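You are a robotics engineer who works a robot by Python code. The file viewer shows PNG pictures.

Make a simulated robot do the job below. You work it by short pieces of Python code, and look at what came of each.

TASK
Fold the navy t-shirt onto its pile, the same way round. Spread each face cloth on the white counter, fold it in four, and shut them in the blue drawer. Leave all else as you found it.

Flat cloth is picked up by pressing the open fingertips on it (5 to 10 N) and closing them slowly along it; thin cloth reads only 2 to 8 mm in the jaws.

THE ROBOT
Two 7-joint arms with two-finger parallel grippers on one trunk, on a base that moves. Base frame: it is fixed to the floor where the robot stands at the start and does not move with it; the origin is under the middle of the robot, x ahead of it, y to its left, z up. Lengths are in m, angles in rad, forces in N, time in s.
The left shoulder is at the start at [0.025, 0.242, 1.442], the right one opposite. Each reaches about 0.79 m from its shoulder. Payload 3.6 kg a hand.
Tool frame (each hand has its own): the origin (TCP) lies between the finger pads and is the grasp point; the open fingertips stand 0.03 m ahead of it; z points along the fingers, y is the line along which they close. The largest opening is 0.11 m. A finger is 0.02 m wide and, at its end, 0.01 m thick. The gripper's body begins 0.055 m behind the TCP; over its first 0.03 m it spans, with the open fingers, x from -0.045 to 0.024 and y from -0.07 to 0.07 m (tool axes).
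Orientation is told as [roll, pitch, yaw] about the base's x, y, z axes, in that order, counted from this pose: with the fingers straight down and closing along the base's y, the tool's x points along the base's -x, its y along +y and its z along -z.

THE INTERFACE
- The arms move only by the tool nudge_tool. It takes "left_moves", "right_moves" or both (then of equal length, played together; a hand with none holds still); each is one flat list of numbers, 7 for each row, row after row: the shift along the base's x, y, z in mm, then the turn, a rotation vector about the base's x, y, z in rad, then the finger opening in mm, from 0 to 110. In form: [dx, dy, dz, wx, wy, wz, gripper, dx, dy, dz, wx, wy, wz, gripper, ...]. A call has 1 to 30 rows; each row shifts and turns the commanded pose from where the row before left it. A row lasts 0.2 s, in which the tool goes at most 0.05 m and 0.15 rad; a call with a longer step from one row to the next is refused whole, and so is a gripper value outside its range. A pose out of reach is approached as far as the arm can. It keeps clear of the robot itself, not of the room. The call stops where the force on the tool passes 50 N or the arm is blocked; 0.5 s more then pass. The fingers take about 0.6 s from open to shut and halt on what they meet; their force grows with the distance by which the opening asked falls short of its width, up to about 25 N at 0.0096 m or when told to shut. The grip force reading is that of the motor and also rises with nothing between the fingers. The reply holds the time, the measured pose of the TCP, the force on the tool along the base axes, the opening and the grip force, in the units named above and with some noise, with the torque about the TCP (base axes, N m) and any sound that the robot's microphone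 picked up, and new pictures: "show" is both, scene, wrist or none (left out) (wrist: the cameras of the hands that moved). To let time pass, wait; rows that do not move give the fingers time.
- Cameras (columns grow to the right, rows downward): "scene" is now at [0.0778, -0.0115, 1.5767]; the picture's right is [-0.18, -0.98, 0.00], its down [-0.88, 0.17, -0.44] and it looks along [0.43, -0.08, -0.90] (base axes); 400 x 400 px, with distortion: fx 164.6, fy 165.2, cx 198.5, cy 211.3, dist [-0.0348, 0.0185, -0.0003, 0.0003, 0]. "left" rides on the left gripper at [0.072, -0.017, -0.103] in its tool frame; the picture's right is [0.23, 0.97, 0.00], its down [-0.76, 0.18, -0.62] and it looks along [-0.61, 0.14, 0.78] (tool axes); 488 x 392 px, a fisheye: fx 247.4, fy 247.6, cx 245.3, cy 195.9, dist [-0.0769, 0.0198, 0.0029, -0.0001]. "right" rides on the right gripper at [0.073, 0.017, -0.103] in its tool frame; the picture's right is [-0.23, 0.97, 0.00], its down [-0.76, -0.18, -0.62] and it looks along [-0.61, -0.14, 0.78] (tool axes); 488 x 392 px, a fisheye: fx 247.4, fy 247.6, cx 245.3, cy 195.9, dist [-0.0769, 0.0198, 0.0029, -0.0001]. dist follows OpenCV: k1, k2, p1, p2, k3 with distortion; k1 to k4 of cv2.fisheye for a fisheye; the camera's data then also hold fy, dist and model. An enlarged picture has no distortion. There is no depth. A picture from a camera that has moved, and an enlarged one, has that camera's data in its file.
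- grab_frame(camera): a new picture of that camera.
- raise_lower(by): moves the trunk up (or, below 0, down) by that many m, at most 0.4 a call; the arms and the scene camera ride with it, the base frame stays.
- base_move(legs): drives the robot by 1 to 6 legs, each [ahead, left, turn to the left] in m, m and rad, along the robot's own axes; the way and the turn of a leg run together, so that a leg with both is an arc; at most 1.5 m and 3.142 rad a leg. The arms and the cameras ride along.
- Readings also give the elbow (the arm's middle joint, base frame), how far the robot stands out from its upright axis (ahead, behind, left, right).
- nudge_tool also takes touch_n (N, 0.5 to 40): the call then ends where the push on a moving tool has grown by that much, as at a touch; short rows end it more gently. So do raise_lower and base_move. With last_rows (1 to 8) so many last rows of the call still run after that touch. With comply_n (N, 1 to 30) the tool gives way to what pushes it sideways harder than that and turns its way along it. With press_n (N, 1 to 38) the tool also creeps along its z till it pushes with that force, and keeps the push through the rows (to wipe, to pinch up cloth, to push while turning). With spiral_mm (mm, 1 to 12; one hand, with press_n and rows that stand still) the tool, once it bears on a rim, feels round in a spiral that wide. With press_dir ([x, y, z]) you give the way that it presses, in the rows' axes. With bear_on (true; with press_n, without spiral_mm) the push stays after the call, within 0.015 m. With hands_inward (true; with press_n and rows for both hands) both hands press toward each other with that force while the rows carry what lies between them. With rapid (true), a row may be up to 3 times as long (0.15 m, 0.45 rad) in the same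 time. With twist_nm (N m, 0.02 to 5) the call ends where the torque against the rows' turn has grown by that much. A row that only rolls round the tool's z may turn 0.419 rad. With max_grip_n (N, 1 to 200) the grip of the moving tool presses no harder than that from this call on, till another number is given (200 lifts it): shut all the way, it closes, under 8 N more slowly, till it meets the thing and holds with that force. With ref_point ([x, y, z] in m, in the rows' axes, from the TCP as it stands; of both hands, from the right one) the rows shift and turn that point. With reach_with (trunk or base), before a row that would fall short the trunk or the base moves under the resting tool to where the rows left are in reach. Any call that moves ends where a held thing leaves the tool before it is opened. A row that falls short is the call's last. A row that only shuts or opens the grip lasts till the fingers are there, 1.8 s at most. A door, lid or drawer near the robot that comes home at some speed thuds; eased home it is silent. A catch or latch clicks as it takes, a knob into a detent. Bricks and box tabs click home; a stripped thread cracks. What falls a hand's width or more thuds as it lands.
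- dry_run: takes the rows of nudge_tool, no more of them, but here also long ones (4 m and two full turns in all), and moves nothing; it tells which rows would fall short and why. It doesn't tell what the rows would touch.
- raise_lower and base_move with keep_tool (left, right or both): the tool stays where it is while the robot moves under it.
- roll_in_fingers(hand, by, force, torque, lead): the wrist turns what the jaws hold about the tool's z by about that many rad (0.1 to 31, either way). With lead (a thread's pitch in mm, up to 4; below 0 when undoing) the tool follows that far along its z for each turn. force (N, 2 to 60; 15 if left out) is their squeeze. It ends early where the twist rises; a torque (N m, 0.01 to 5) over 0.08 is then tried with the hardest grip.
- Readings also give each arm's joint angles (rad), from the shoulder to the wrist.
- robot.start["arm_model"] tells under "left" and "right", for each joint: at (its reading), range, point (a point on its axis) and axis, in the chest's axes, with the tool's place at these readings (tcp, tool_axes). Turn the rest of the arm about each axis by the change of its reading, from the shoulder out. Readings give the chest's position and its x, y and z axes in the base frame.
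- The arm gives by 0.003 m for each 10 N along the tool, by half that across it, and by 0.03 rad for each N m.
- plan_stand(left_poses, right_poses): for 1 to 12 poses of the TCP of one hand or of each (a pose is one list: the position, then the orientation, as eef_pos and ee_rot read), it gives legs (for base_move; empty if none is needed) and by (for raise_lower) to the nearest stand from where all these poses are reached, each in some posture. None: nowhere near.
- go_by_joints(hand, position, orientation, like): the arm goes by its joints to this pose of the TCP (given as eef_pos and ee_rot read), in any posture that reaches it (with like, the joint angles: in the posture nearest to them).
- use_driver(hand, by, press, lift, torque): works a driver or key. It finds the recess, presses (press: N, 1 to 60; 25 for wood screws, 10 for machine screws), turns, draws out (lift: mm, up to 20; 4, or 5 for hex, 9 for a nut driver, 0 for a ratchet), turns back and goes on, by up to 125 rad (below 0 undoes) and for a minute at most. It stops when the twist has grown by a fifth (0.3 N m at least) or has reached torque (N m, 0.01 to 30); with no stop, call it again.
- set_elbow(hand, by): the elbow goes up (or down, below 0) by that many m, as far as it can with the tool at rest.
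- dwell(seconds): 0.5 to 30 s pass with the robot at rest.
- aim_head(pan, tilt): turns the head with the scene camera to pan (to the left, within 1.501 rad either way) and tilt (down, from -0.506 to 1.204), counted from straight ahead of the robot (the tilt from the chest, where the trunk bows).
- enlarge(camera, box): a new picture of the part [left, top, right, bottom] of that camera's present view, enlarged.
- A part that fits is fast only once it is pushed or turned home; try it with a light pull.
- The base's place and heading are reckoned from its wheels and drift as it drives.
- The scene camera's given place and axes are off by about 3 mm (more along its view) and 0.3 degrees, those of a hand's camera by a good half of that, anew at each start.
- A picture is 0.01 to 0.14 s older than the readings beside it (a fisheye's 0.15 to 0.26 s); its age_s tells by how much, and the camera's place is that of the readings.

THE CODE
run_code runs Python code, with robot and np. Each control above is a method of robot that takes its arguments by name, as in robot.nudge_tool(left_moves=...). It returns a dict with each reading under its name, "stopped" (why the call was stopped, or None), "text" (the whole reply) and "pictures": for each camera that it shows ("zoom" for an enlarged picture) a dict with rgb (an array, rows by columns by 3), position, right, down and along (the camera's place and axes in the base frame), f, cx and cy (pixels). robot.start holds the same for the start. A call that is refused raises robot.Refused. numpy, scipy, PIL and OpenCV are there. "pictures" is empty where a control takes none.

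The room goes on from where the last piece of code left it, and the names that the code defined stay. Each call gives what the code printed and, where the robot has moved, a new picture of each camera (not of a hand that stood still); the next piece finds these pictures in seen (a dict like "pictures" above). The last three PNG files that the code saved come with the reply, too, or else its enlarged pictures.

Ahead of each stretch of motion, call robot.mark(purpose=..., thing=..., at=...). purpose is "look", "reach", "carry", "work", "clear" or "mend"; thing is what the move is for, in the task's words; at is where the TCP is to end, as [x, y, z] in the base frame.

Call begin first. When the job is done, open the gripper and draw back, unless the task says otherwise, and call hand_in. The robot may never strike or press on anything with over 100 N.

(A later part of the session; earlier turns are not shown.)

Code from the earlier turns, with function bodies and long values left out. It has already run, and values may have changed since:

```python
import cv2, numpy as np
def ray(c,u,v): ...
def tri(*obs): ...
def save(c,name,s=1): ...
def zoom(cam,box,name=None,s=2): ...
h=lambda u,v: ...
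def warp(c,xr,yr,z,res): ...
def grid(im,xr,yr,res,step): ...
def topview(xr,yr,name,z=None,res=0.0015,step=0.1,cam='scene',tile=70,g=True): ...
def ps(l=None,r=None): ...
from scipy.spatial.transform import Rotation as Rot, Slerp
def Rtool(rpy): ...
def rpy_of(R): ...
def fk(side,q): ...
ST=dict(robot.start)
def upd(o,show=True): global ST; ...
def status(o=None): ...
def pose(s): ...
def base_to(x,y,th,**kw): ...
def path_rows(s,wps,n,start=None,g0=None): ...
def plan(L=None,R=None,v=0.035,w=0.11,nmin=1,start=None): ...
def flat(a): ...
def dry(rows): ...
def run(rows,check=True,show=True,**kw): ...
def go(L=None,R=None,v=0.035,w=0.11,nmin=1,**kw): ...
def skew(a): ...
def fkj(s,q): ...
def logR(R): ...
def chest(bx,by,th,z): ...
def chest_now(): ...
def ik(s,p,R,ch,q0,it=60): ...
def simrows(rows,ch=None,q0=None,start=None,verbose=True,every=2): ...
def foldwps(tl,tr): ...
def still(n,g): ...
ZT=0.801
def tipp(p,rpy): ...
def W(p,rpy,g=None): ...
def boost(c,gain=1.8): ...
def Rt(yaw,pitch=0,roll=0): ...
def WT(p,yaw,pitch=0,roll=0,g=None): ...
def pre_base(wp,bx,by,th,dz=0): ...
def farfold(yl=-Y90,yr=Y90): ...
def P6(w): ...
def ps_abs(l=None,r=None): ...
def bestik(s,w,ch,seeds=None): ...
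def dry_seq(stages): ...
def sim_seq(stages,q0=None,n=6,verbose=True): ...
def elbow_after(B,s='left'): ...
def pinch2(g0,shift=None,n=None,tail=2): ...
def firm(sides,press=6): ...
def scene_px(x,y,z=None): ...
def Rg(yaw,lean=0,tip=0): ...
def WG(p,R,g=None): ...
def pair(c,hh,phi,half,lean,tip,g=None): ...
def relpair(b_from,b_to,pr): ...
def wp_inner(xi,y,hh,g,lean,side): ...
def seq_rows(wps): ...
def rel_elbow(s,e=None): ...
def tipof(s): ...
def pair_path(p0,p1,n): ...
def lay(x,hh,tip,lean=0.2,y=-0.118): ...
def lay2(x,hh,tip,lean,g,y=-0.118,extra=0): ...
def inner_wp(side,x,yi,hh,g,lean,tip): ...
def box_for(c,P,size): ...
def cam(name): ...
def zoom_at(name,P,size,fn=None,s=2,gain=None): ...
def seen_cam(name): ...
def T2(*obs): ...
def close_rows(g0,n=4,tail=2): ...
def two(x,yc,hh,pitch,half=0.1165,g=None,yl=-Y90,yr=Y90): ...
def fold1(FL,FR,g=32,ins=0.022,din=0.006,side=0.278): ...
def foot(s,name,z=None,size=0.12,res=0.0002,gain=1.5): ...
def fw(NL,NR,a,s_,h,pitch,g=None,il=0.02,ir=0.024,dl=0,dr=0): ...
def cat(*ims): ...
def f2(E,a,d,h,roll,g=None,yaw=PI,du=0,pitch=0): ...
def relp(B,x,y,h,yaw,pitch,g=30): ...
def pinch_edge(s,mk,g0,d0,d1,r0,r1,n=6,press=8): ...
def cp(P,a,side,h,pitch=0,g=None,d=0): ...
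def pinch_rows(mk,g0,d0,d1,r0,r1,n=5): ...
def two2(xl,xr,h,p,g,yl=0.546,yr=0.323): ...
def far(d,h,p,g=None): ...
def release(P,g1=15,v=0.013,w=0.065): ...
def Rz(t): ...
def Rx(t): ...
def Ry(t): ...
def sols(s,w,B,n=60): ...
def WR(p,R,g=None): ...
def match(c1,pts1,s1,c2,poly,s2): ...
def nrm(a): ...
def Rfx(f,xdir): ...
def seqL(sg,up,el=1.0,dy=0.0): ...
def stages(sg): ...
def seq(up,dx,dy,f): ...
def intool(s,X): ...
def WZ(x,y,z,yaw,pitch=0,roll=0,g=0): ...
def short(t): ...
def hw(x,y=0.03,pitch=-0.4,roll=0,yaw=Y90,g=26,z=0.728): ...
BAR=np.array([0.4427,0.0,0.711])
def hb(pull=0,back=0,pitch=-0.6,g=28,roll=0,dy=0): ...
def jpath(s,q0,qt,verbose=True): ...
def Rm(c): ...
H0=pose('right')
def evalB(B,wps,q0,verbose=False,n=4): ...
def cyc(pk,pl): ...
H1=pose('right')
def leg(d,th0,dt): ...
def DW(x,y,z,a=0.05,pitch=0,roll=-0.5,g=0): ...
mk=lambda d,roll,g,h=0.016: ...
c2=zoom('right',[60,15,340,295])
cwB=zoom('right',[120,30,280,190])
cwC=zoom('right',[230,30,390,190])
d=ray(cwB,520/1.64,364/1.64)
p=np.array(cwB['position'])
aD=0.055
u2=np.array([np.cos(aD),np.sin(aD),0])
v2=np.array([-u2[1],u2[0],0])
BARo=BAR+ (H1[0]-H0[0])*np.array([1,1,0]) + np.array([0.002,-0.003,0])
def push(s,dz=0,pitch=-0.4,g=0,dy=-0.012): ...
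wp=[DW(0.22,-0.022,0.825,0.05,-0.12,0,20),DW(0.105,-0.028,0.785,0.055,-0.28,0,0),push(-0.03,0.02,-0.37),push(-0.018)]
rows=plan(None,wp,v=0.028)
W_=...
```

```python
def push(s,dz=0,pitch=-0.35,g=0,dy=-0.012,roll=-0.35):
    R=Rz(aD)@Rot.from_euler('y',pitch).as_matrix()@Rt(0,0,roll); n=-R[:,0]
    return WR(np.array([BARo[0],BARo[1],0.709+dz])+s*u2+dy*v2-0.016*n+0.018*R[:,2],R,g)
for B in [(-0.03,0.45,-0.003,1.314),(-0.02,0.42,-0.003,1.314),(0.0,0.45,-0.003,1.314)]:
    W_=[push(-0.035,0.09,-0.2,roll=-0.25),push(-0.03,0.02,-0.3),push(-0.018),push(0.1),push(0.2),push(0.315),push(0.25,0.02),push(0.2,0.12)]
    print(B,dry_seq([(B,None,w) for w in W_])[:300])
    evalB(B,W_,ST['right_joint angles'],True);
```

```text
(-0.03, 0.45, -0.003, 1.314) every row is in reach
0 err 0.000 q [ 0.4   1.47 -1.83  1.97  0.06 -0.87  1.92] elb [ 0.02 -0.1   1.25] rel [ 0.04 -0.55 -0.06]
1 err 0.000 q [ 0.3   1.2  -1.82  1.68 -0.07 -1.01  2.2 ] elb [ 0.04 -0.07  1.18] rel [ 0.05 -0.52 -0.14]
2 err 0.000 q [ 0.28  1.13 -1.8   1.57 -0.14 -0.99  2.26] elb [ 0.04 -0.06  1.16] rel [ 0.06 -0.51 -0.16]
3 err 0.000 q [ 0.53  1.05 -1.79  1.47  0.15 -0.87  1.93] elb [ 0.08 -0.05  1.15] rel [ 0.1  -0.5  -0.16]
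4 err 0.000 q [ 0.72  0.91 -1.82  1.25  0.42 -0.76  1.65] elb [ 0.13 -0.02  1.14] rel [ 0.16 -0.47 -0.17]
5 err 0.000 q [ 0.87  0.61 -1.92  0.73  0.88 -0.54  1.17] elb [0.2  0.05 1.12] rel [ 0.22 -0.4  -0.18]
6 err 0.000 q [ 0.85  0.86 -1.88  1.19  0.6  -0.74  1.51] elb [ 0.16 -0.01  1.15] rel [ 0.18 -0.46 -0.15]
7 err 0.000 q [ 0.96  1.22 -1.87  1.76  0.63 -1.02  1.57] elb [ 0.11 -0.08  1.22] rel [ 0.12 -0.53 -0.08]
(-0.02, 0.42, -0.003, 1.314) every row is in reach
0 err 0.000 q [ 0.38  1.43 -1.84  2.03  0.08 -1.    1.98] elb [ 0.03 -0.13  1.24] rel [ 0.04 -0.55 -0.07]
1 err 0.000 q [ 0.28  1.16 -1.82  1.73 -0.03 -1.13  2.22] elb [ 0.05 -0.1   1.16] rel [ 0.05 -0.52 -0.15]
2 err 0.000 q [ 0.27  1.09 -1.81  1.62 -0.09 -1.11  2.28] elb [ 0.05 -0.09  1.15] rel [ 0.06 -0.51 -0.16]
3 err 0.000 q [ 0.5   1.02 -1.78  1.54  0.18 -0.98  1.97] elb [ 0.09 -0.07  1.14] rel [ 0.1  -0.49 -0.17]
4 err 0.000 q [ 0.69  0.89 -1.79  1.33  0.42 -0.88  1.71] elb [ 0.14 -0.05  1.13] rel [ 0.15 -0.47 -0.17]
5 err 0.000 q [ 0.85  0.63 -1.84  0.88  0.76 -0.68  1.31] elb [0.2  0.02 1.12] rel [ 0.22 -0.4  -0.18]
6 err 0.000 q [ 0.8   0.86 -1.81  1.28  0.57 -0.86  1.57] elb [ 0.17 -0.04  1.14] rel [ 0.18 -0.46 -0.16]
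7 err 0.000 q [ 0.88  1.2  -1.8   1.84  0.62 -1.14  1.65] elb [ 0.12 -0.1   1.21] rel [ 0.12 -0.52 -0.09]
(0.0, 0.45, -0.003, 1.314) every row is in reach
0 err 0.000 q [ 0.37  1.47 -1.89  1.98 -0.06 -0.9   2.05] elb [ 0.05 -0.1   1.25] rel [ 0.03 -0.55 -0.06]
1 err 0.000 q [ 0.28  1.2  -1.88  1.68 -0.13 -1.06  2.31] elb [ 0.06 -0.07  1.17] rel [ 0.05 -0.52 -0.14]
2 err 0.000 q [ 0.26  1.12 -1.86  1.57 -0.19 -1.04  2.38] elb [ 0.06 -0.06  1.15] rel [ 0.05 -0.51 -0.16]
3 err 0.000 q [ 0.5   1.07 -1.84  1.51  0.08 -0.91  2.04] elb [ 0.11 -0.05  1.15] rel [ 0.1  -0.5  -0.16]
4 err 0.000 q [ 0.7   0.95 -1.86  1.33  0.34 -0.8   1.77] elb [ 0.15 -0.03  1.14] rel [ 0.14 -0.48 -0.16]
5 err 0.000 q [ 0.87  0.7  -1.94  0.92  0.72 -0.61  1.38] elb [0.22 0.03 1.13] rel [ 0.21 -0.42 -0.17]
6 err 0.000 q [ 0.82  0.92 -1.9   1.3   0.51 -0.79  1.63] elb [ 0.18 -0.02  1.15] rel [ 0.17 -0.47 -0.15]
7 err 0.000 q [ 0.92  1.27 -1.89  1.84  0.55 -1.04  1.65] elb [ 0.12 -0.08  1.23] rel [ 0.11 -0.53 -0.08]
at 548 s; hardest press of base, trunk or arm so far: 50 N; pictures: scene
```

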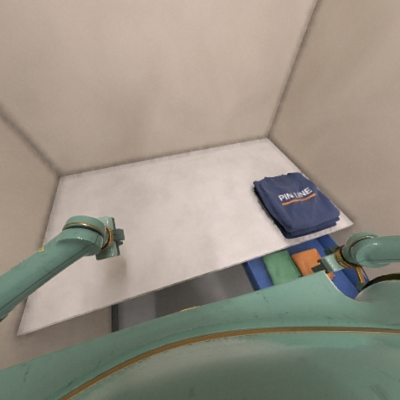

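```python
robot.mark(purpose='reach',thing='blue drawer',at=[0.095,-0.025,0.715])
o=base_to(-0.03,0.465,-0.003)
topview((0.06,0.56),(-0.30,0.26),'a.png',z=0.711,res=0.0007,step=0.02,cam='right',tile=0)
topview((0.06,0.56),(-0.30,0.26),'b.png',z=0.70,res=0.0007,step=0.05);
```

```text
L [0.3718 0.649  0.9795] [ 0.46  0.   -1.56] F [-0.6, -0.2, 0.9] w 0.0221 g 0.0 elb [0.15 0.9  1.11] q [ 0.6   0.73 -0.99  2.18  1.08 -1.93  0.17]
R [ 0.1357 -0.0415  0.8649] [-0.08 -0.05  0.04] F [0.0, -0.5, -0.3] w 0.0502 g 0.1 elb [ 0.01 -0.09  1.31] q [ 0.52  1.66 -1.61  1.98  0.94 -0.62  0.95]
base [-0.0313, 0.4676, 0.007] chest [-0.0124, 0.4665, 1.3142] [ 0.998  0.001 -0.057] t 550.5
  > hardest press of base, trunk or arm so far: 50 N
  > stops so far: 2
at 551 s; hardest press of base, trunk or arm so far: 50 N; pictures: scene, right, left, a.png, b.png
```

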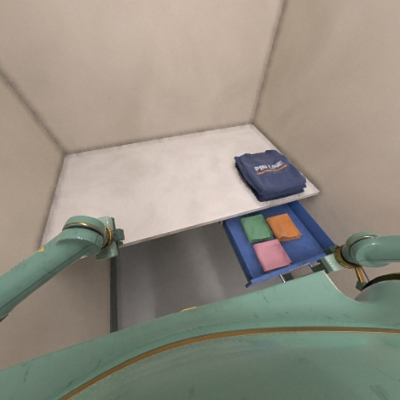

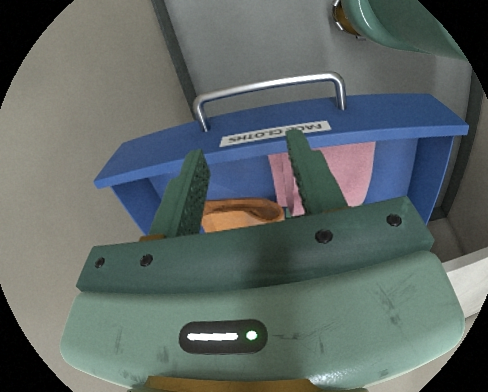

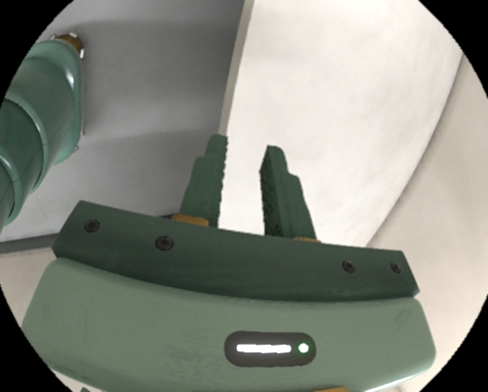

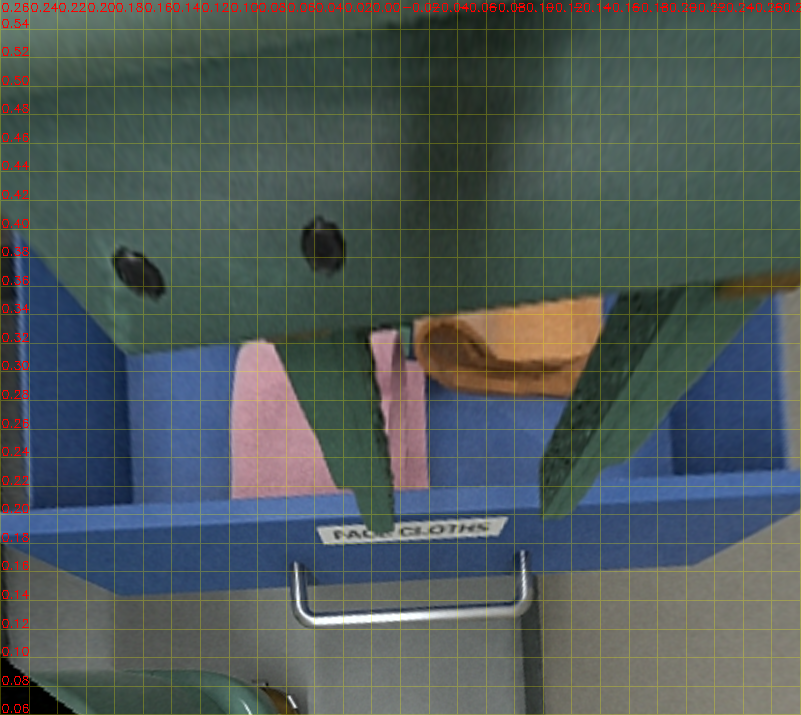

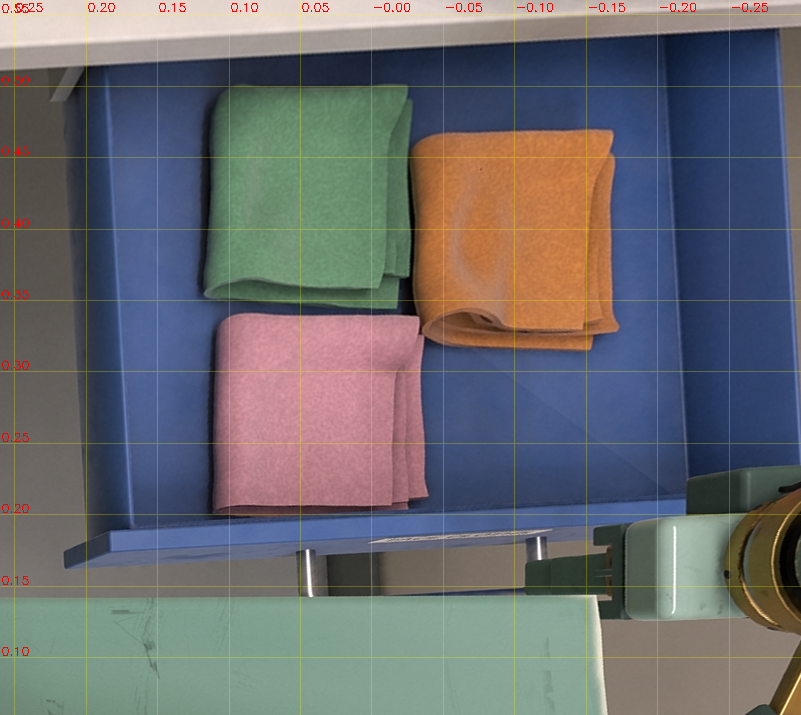

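```python
cz=zoom('right',[195,175,295,275]); save(boost(cz,1.6),'a.png',1.64)
cs=zoom_at('scene',[0.37,-0.09,0.70],36); save(boost(cs,1.3),'b.png',2)
cs2=zoom_at('scene',[0.35,0.0,0.70],70); save(boost(cs2,1.3),'c.png',2)
```

```text
at 551 s; hardest press of base, trunk or arm so far: 50 N; pictures: a.png, b.png, c.png
```

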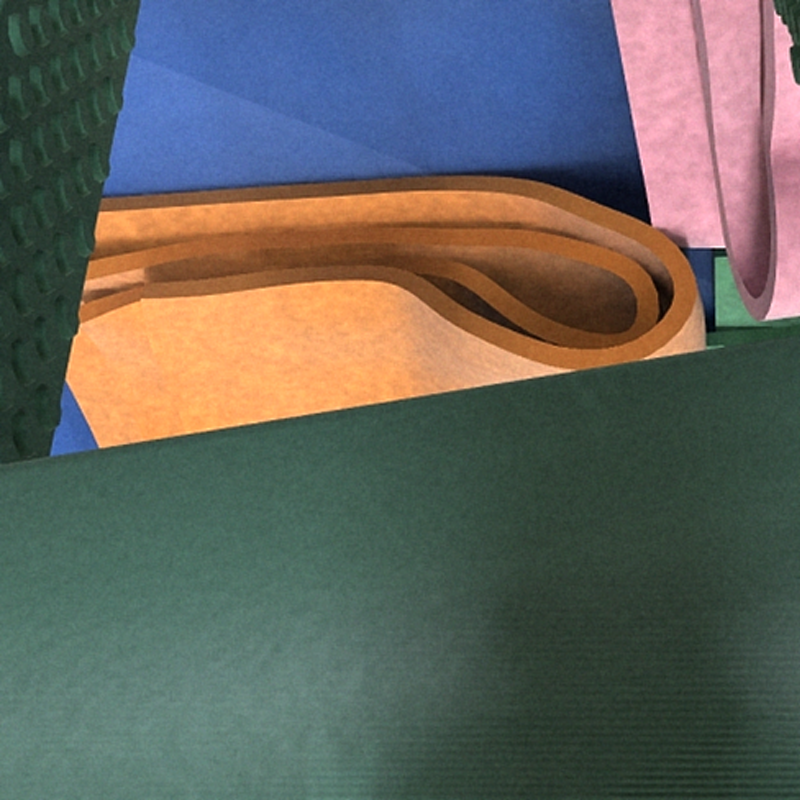

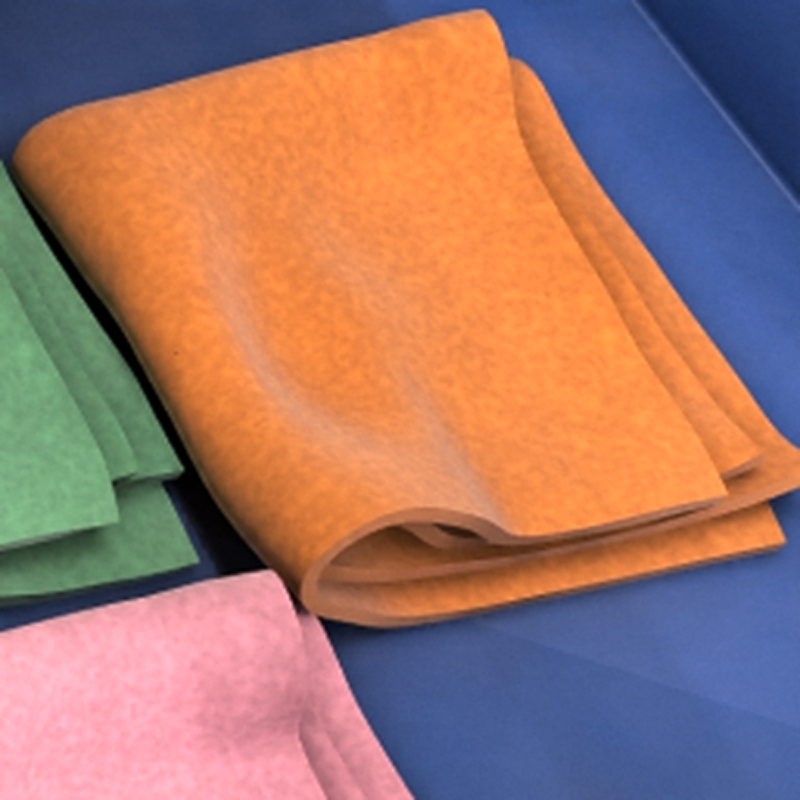

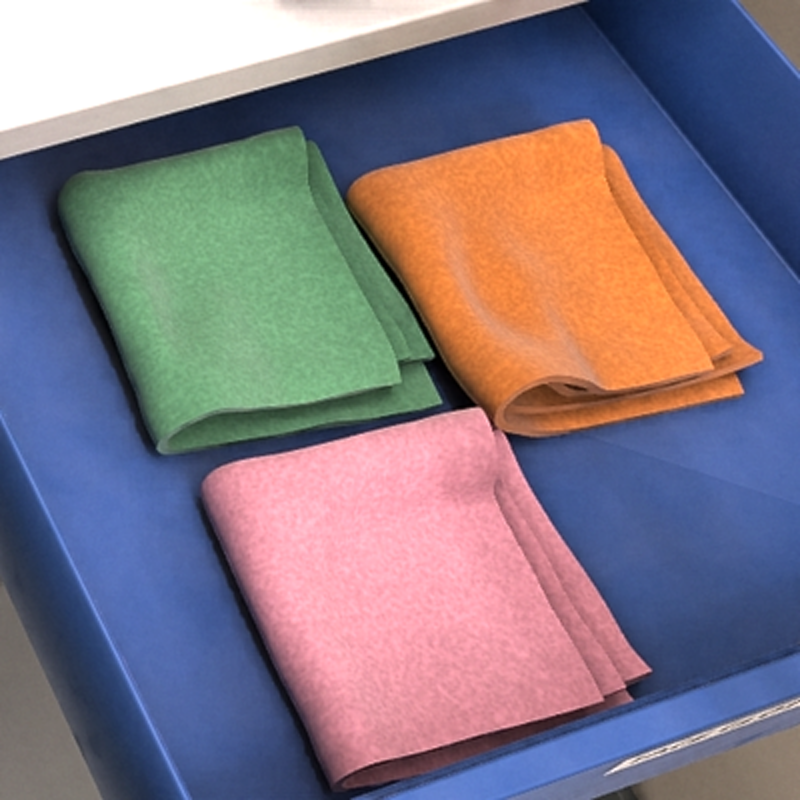

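```python
BARo=np.array([0.131,-0.020,0.711])
wp=[push(-0.032,0.085,-0.2,g=20,roll=-0.22),push(-0.028,0.025,-0.31),push(-0.012)]
rows=plan(None,wp,v=0.022)
o=run(rows)
c=robot.grab_frame(camera='right')['pictures']['right']; save(c,'a.png',1.64)
if not o['stopped'] and np.linalg.norm(ST['right_wrist_force'] if 'right_wrist_force' in ST else 0)<4:
    robot.mark(purpose='work',thing='blue drawer',at=[float(x) for x in push(0.31)[0]])
    d=np.array([5,8,12,16]+[20]*11+[14,9],float); print(d.sum())
    rr=np.zeros((len(d),7)); rr[:,:3]=d[:,None]*u2
    o=run({'right':rr})
    print(tipof('right'), push(0.31)[0])
    zoom_at('scene',[0.46,0.0,0.74],110,'b.png');
```

```text
L [0.3723 0.6494 0.9792] [ 0.46  0.   -1.56] F [-0.5, -0.4, 0.6] w 0.0221 g 0.1 elb [0.15 0.9  1.11] q [ 0.6   0.73 -0.99  2.18  1.08 -1.93  0.17]
R [ 0.1018 -0.0293  0.7134] [-0.35 -0.35  0.05] F [0.3, 0.1, -0.4] w 0.0 g 19.6 elb [ 0.04 -0.05  1.16] q [ 0.27  1.14 -1.77  1.53 -0.17 -0.93  2.26]
base [-0.0313, 0.4676, 0.007] chest [-0.0111, 0.4664, 1.3141] [ 0.998  0.001 -0.058] t 552.8
  > right joints allow a turn about the tool's z of: [3.665, -5.585]
  > hardest press of base, trunk or arm so far: 50 N
  > stops so far: 2
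284.0
L [0.3726 0.6491 0.9791] [ 0.46  0.   -1.56] F [-0.5, -0.3, 0.7] w 0.0221 g 0.1 elb [0.15 0.9  1.11] q [ 0.6   0.73 -0.99  2.18  1.08 -1.93  0.17]
R [ 0.385  -0.0142  0.7133] [-0.35 -0.35  0.05] F [-2.6, -1.2, -1.9] w 0.0 g 20.1 elb [0.18 0.03 1.13] q [ 0.83  0.75 -1.91  0.94  0.67 -0.58  1.38]
base [-0.0313, 0.4676, 0.007] chest [-0.0107, 0.4662, 1.3144] [ 0.998  0.001 -0.058] t 556.6
  > right joints allow a turn about the tool's z of: [5.411, -4.887]
  > hardest press of base, trunk or arm so far: 50 N
  > stops so far: 2
[ 0.3951 -0.0239  0.6868] [ 0.4221 -0.0119  0.7141]
at 557 s; hardest press of base, trunk or arm so far: 50 N; pictures: scene, right, a.png, b.png
```

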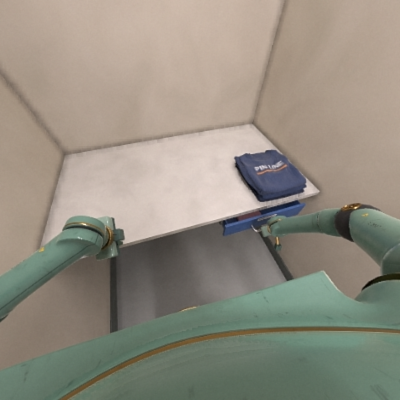

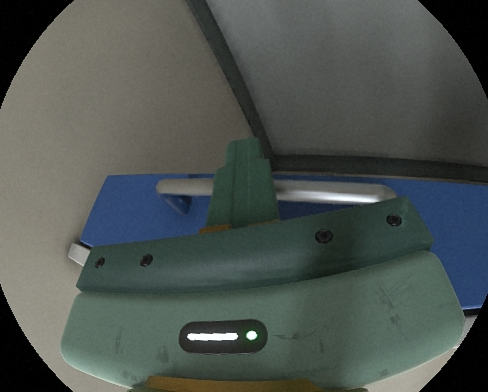

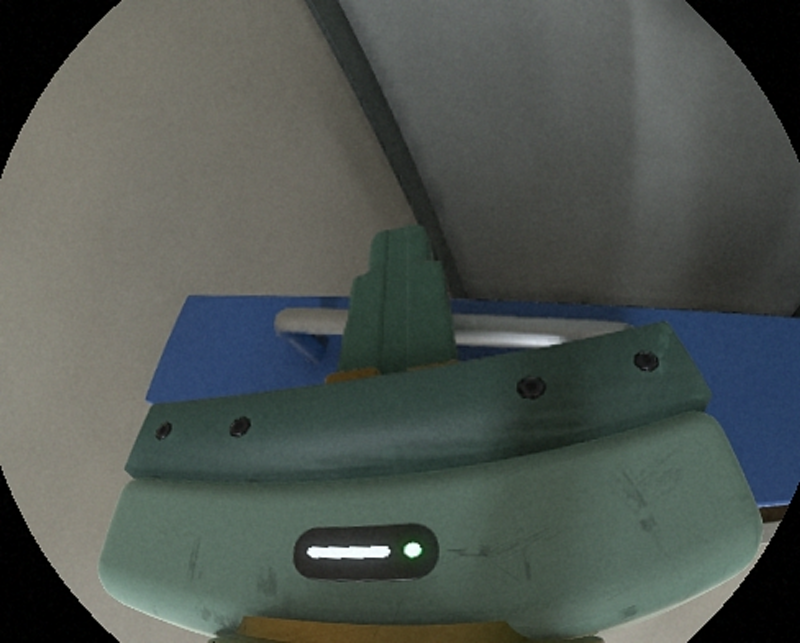

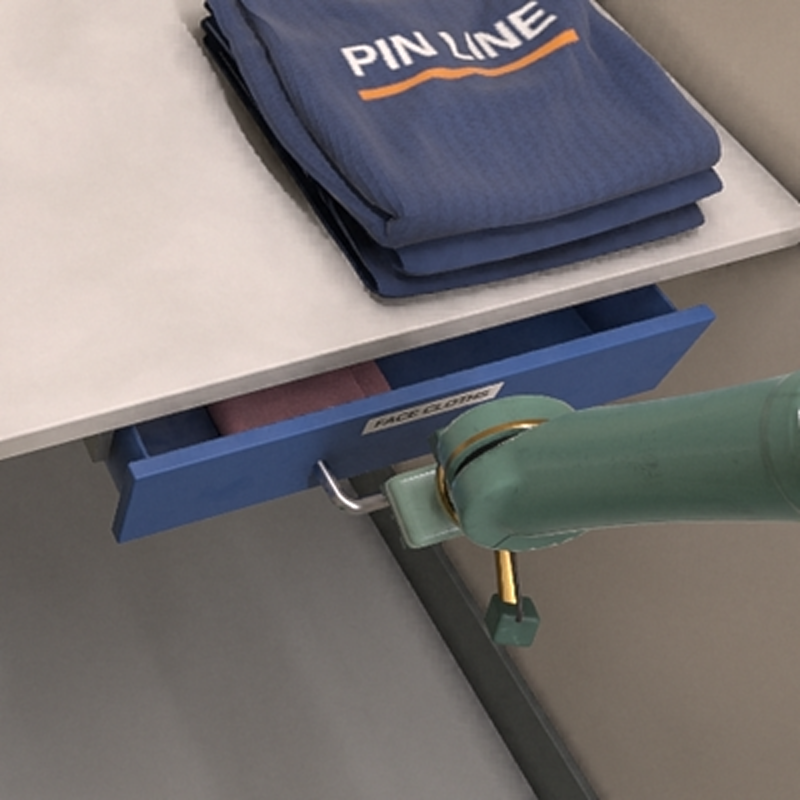

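```python
d=np.array([5]*6+[3]*6,float)
rr=np.zeros((len(d),7)); rr[:,:3]=d[:,None]*u2
o=run({'right':rr},touch_n=13)
print(tipof('right'), push(0.31)[0]); print([l for l in o['text'].split('\n') if 'sound' in l.lower() or 'click' in l.lower() or 'thud' in l.lower()])
zoom_at('scene',[0.46,0.0,0.74],110,'b.png');
```

```text
STOPPED: stopped in row 12 (right hand): the force on the tool changed by as much as was asked; the commanded pose now lies on the row's line, as far along as the tool got
L [0.3723 0.6493 0.9792] [ 0.46  0.   -1.56] F [-0.6, -0.1, 1.0] w 0.0221 g 0.0 elb [0.15 0.9  1.11] q [ 0.6   0.73 -0.99  2.18  1.08 -1.93  0.17]
R [ 0.4258 -0.0112  0.7125] [-0.35 -0.34  0.06] F [-2.9, -0.2, -1.7] w 0.0 g 19.3 elb [0.2  0.07 1.12] q [ 0.86  0.61 -1.94  0.68  0.94 -0.49  1.09]
base [-0.0312, 0.4676, 0.007] chest [-0.0111, 0.4662, 1.3144] [ 0.998  0.002 -0.058] t 559.6
  > right joints allow a turn about the tool's z of: [4.887, -4.363]
  > heard: thud
  > hardest press of base, trunk or arm so far: 50 N
  > stops so far: 2
  > stopped in row 12 (right hand): the force on the tool changed by as much as was asked; the commanded pose now lies on the row's line, as far along as the tool got
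[ 0.4358 -0.0209  0.6859] [ 0.4221 -0.0119  0.7141]
['heard: thud']
at 560 s; hardest press of base, trunk or arm so far: 50 N; pictures: scene, right, b.png
```

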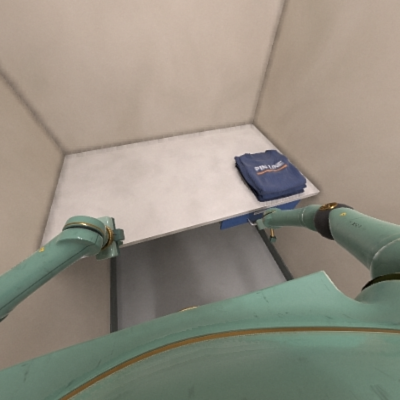

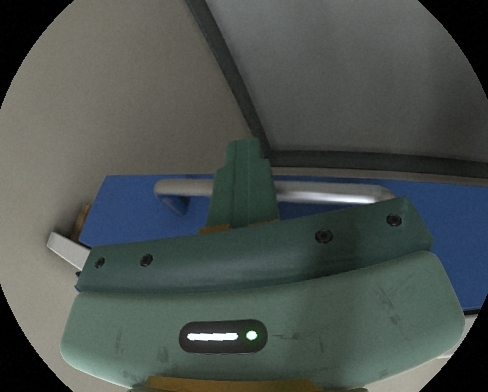

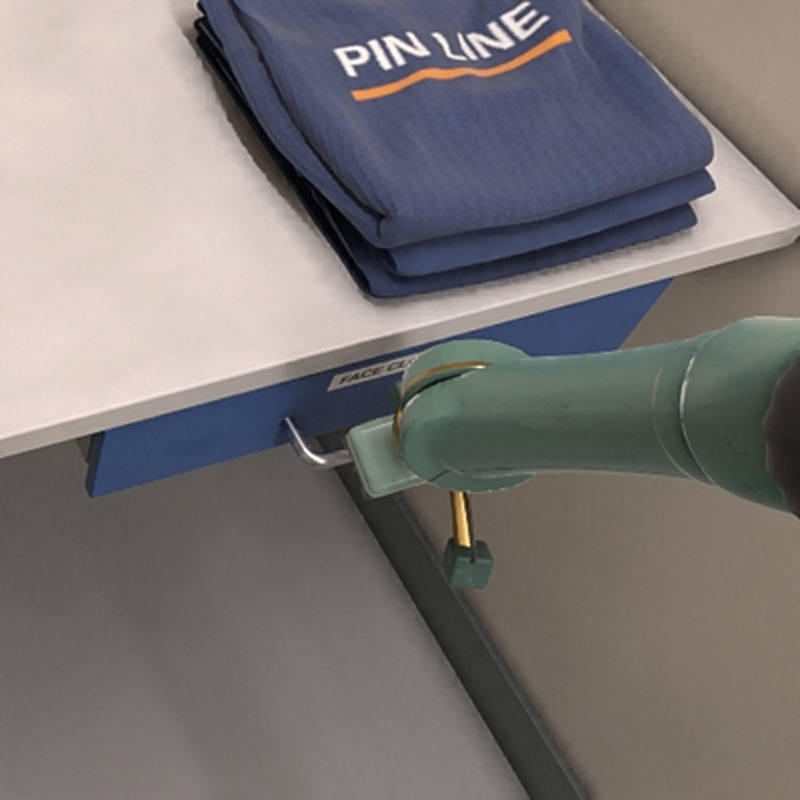

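```python
p,R=pose('right')
wp=[(p-0.04*u2+np.array([0,0,0.008]),R,20),DW(0.27,0.0,0.80,0.05,-0.3,-0.3,60)]
robot.mark(purpose='clear',thing='blue drawer',at=[float(x) for x in wp[-1][0]])
o=go(None,wp,v=0.03)
topview((0.36,0.56),(-0.30,0.26),'a.png',z=0.711,res=0.0007,step=0.02,cam='right',tile=0)
zoom_at('scene',[0.58,-0.03,0.80],120,'b.png')
topview((0.42,0.95),(-0.36,0.16),'c.png',z=0.865,res=0.0007,step=0.05);
```

```text
L [0.3725 0.6493 0.979 ] [ 0.45  0.   -1.56] F [-0.7, -0.2, 0.9] w 0.0221 g 0.1 elb [0.15 0.9  1.11] q [ 0.6   0.73 -0.99  2.18  1.08 -1.93  0.17]
R [0.2613 0.0085 0.8292] [-0.32 -0.3   0.14] F [-0.1, -0.1, -0.1] w 0.0605 g 0.0 elb [ 0.08 -0.07  1.23] q [ 0.85  1.31 -1.86  1.88  0.52 -0.99  1.55]
base [-0.0313, 0.4676, 0.007] chest [-0.0108, 0.4664, 1.3144] [ 0.998  0.001 -0.058] t 561.8
  > right joints allow a turn about the tool's z of: [1.571, -4.712]
  > hardest press of base, trunk or arm so far: 50 N
  > stops so far: 2
at 562 s; hardest press of base, trunk or arm so far: 50 N; pictures: scene, right, a.png, b.png, c.png
```

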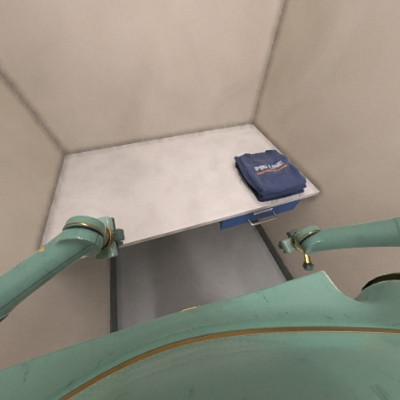

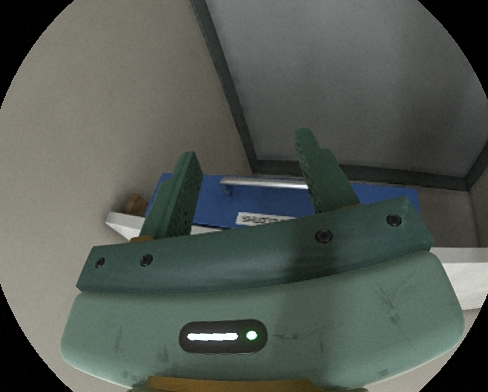

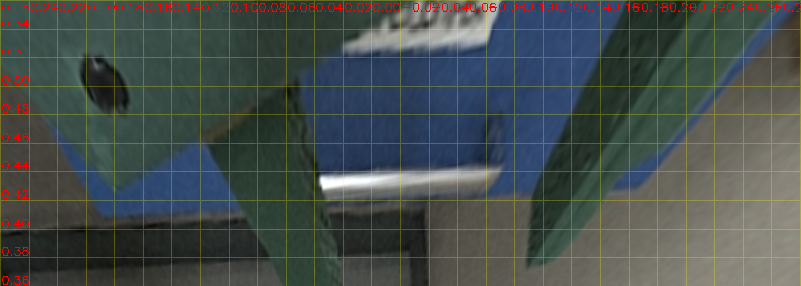

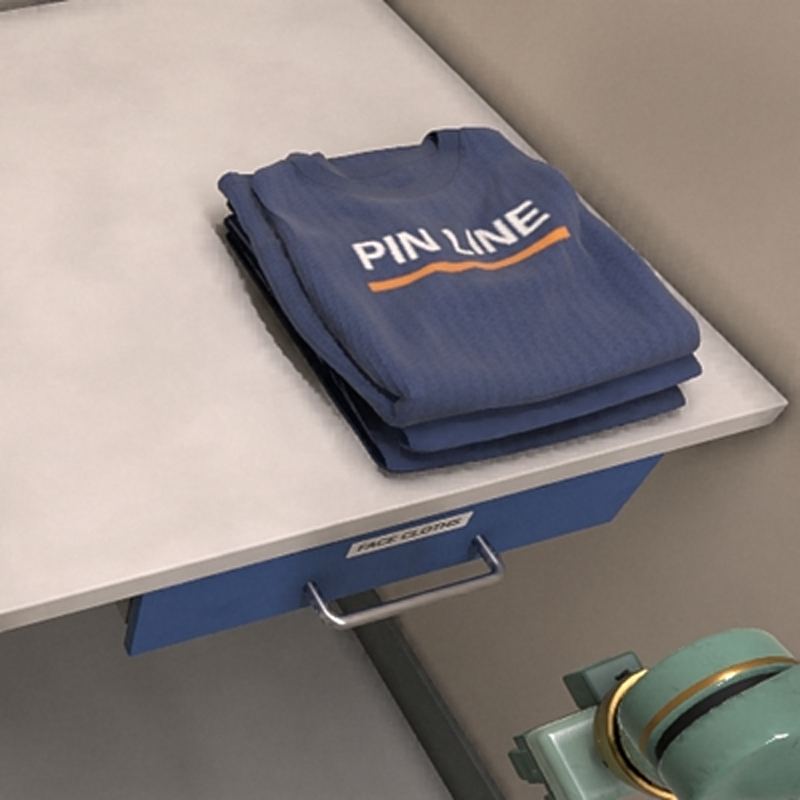

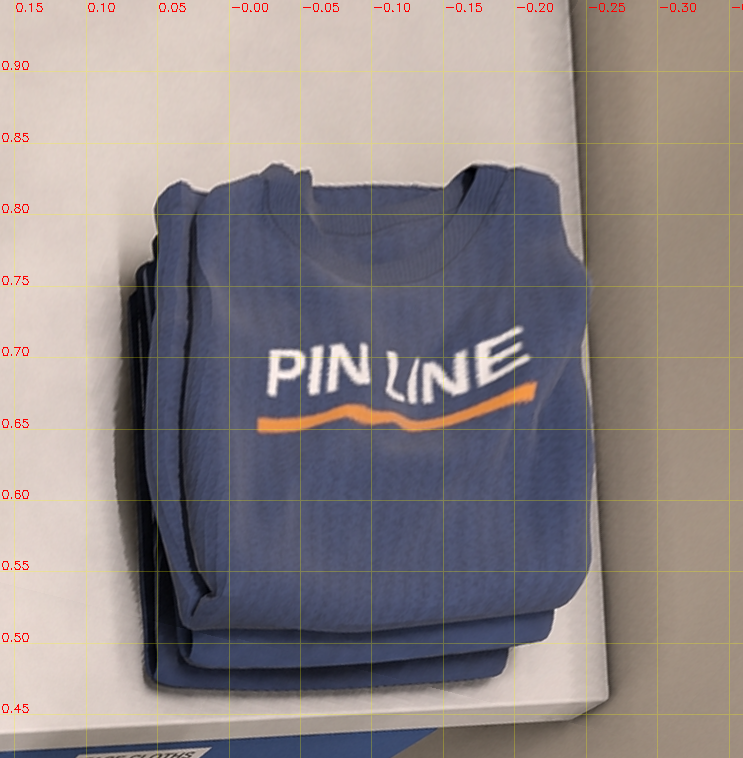

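```python
topview((0.38,0.60),(-0.30,0.26),'a.png',z=0.708,res=0.0007,step=0.02)
topview((0.38,0.60),(-0.30,0.26),'b.png',z=ZT,res=0.0007,step=0.02)
c=robot.grab_frame(camera='scene')['pictures']['scene']; save(c,'c.png',2)
status()
```

```text
L [0.3725 0.6493 0.979 ] [ 0.45  0.   -1.56] F [-0.7, -0.2, 0.9] w 0.0221 g 0.1 elb [0.15 0.9  1.11] q [ 0.6   0.73 -0.99  2.18  1.08 -1.93  0.17]
R [0.2613 0.0085 0.8292] [-0.32 -0.3   0.14] F [-0.1, -0.1, -0.1] w 0.0605 g 0.0 elb [ 0.08 -0.07  1.23] q [ 0.85  1.31 -1.86  1.88  0.52 -0.99  1.55]
base [-0.0313, 0.4676, 0.007] chest [-0.0108, 0.4664, 1.3144] [ 0.998  0.001 -0.058] t 561.8
at 562 s; hardest press of base, trunk or arm so far: 50 N; pictures: a.png, b.png, c.png
```

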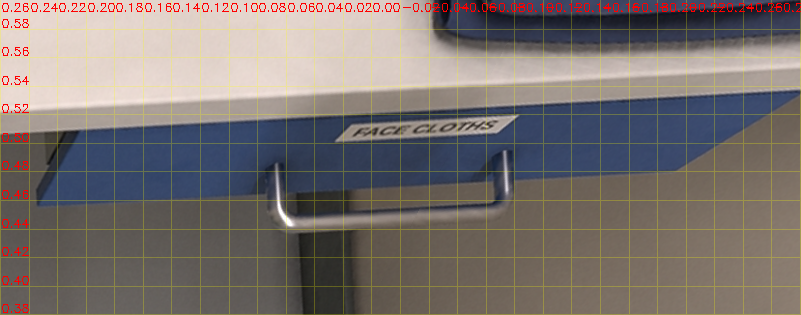

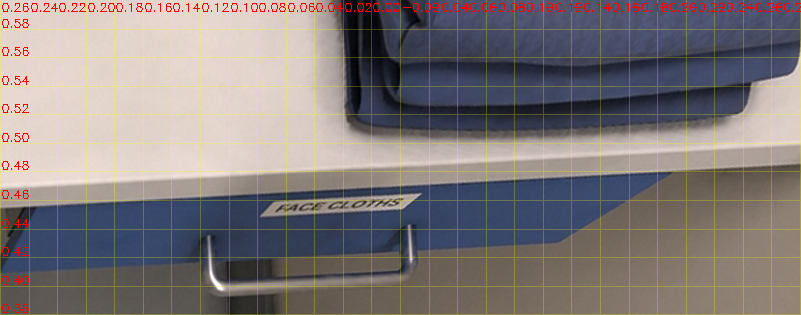

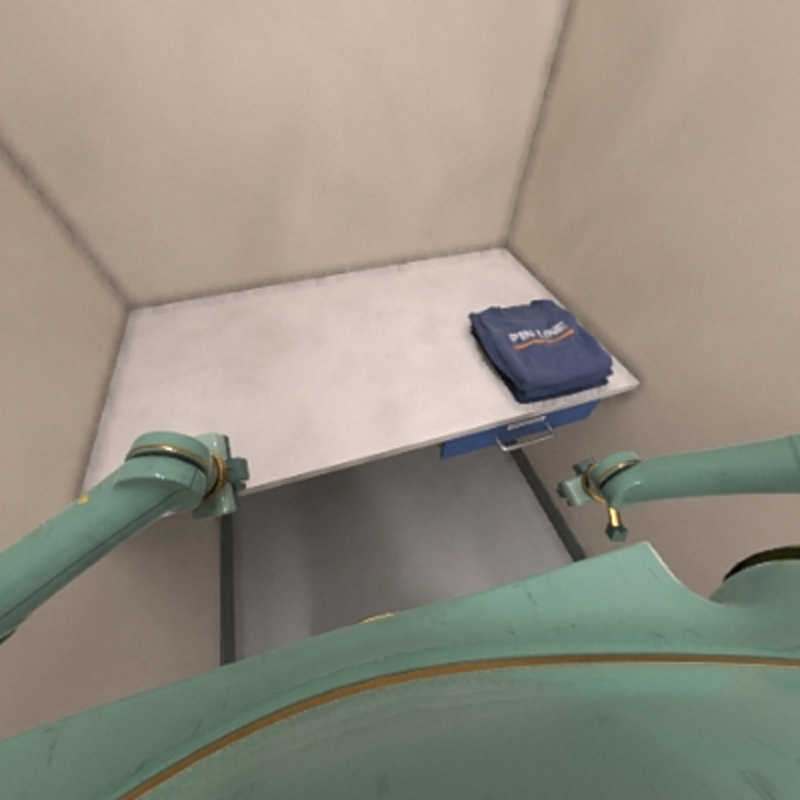

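Request:
hand_in()

```text
Handed in.
```

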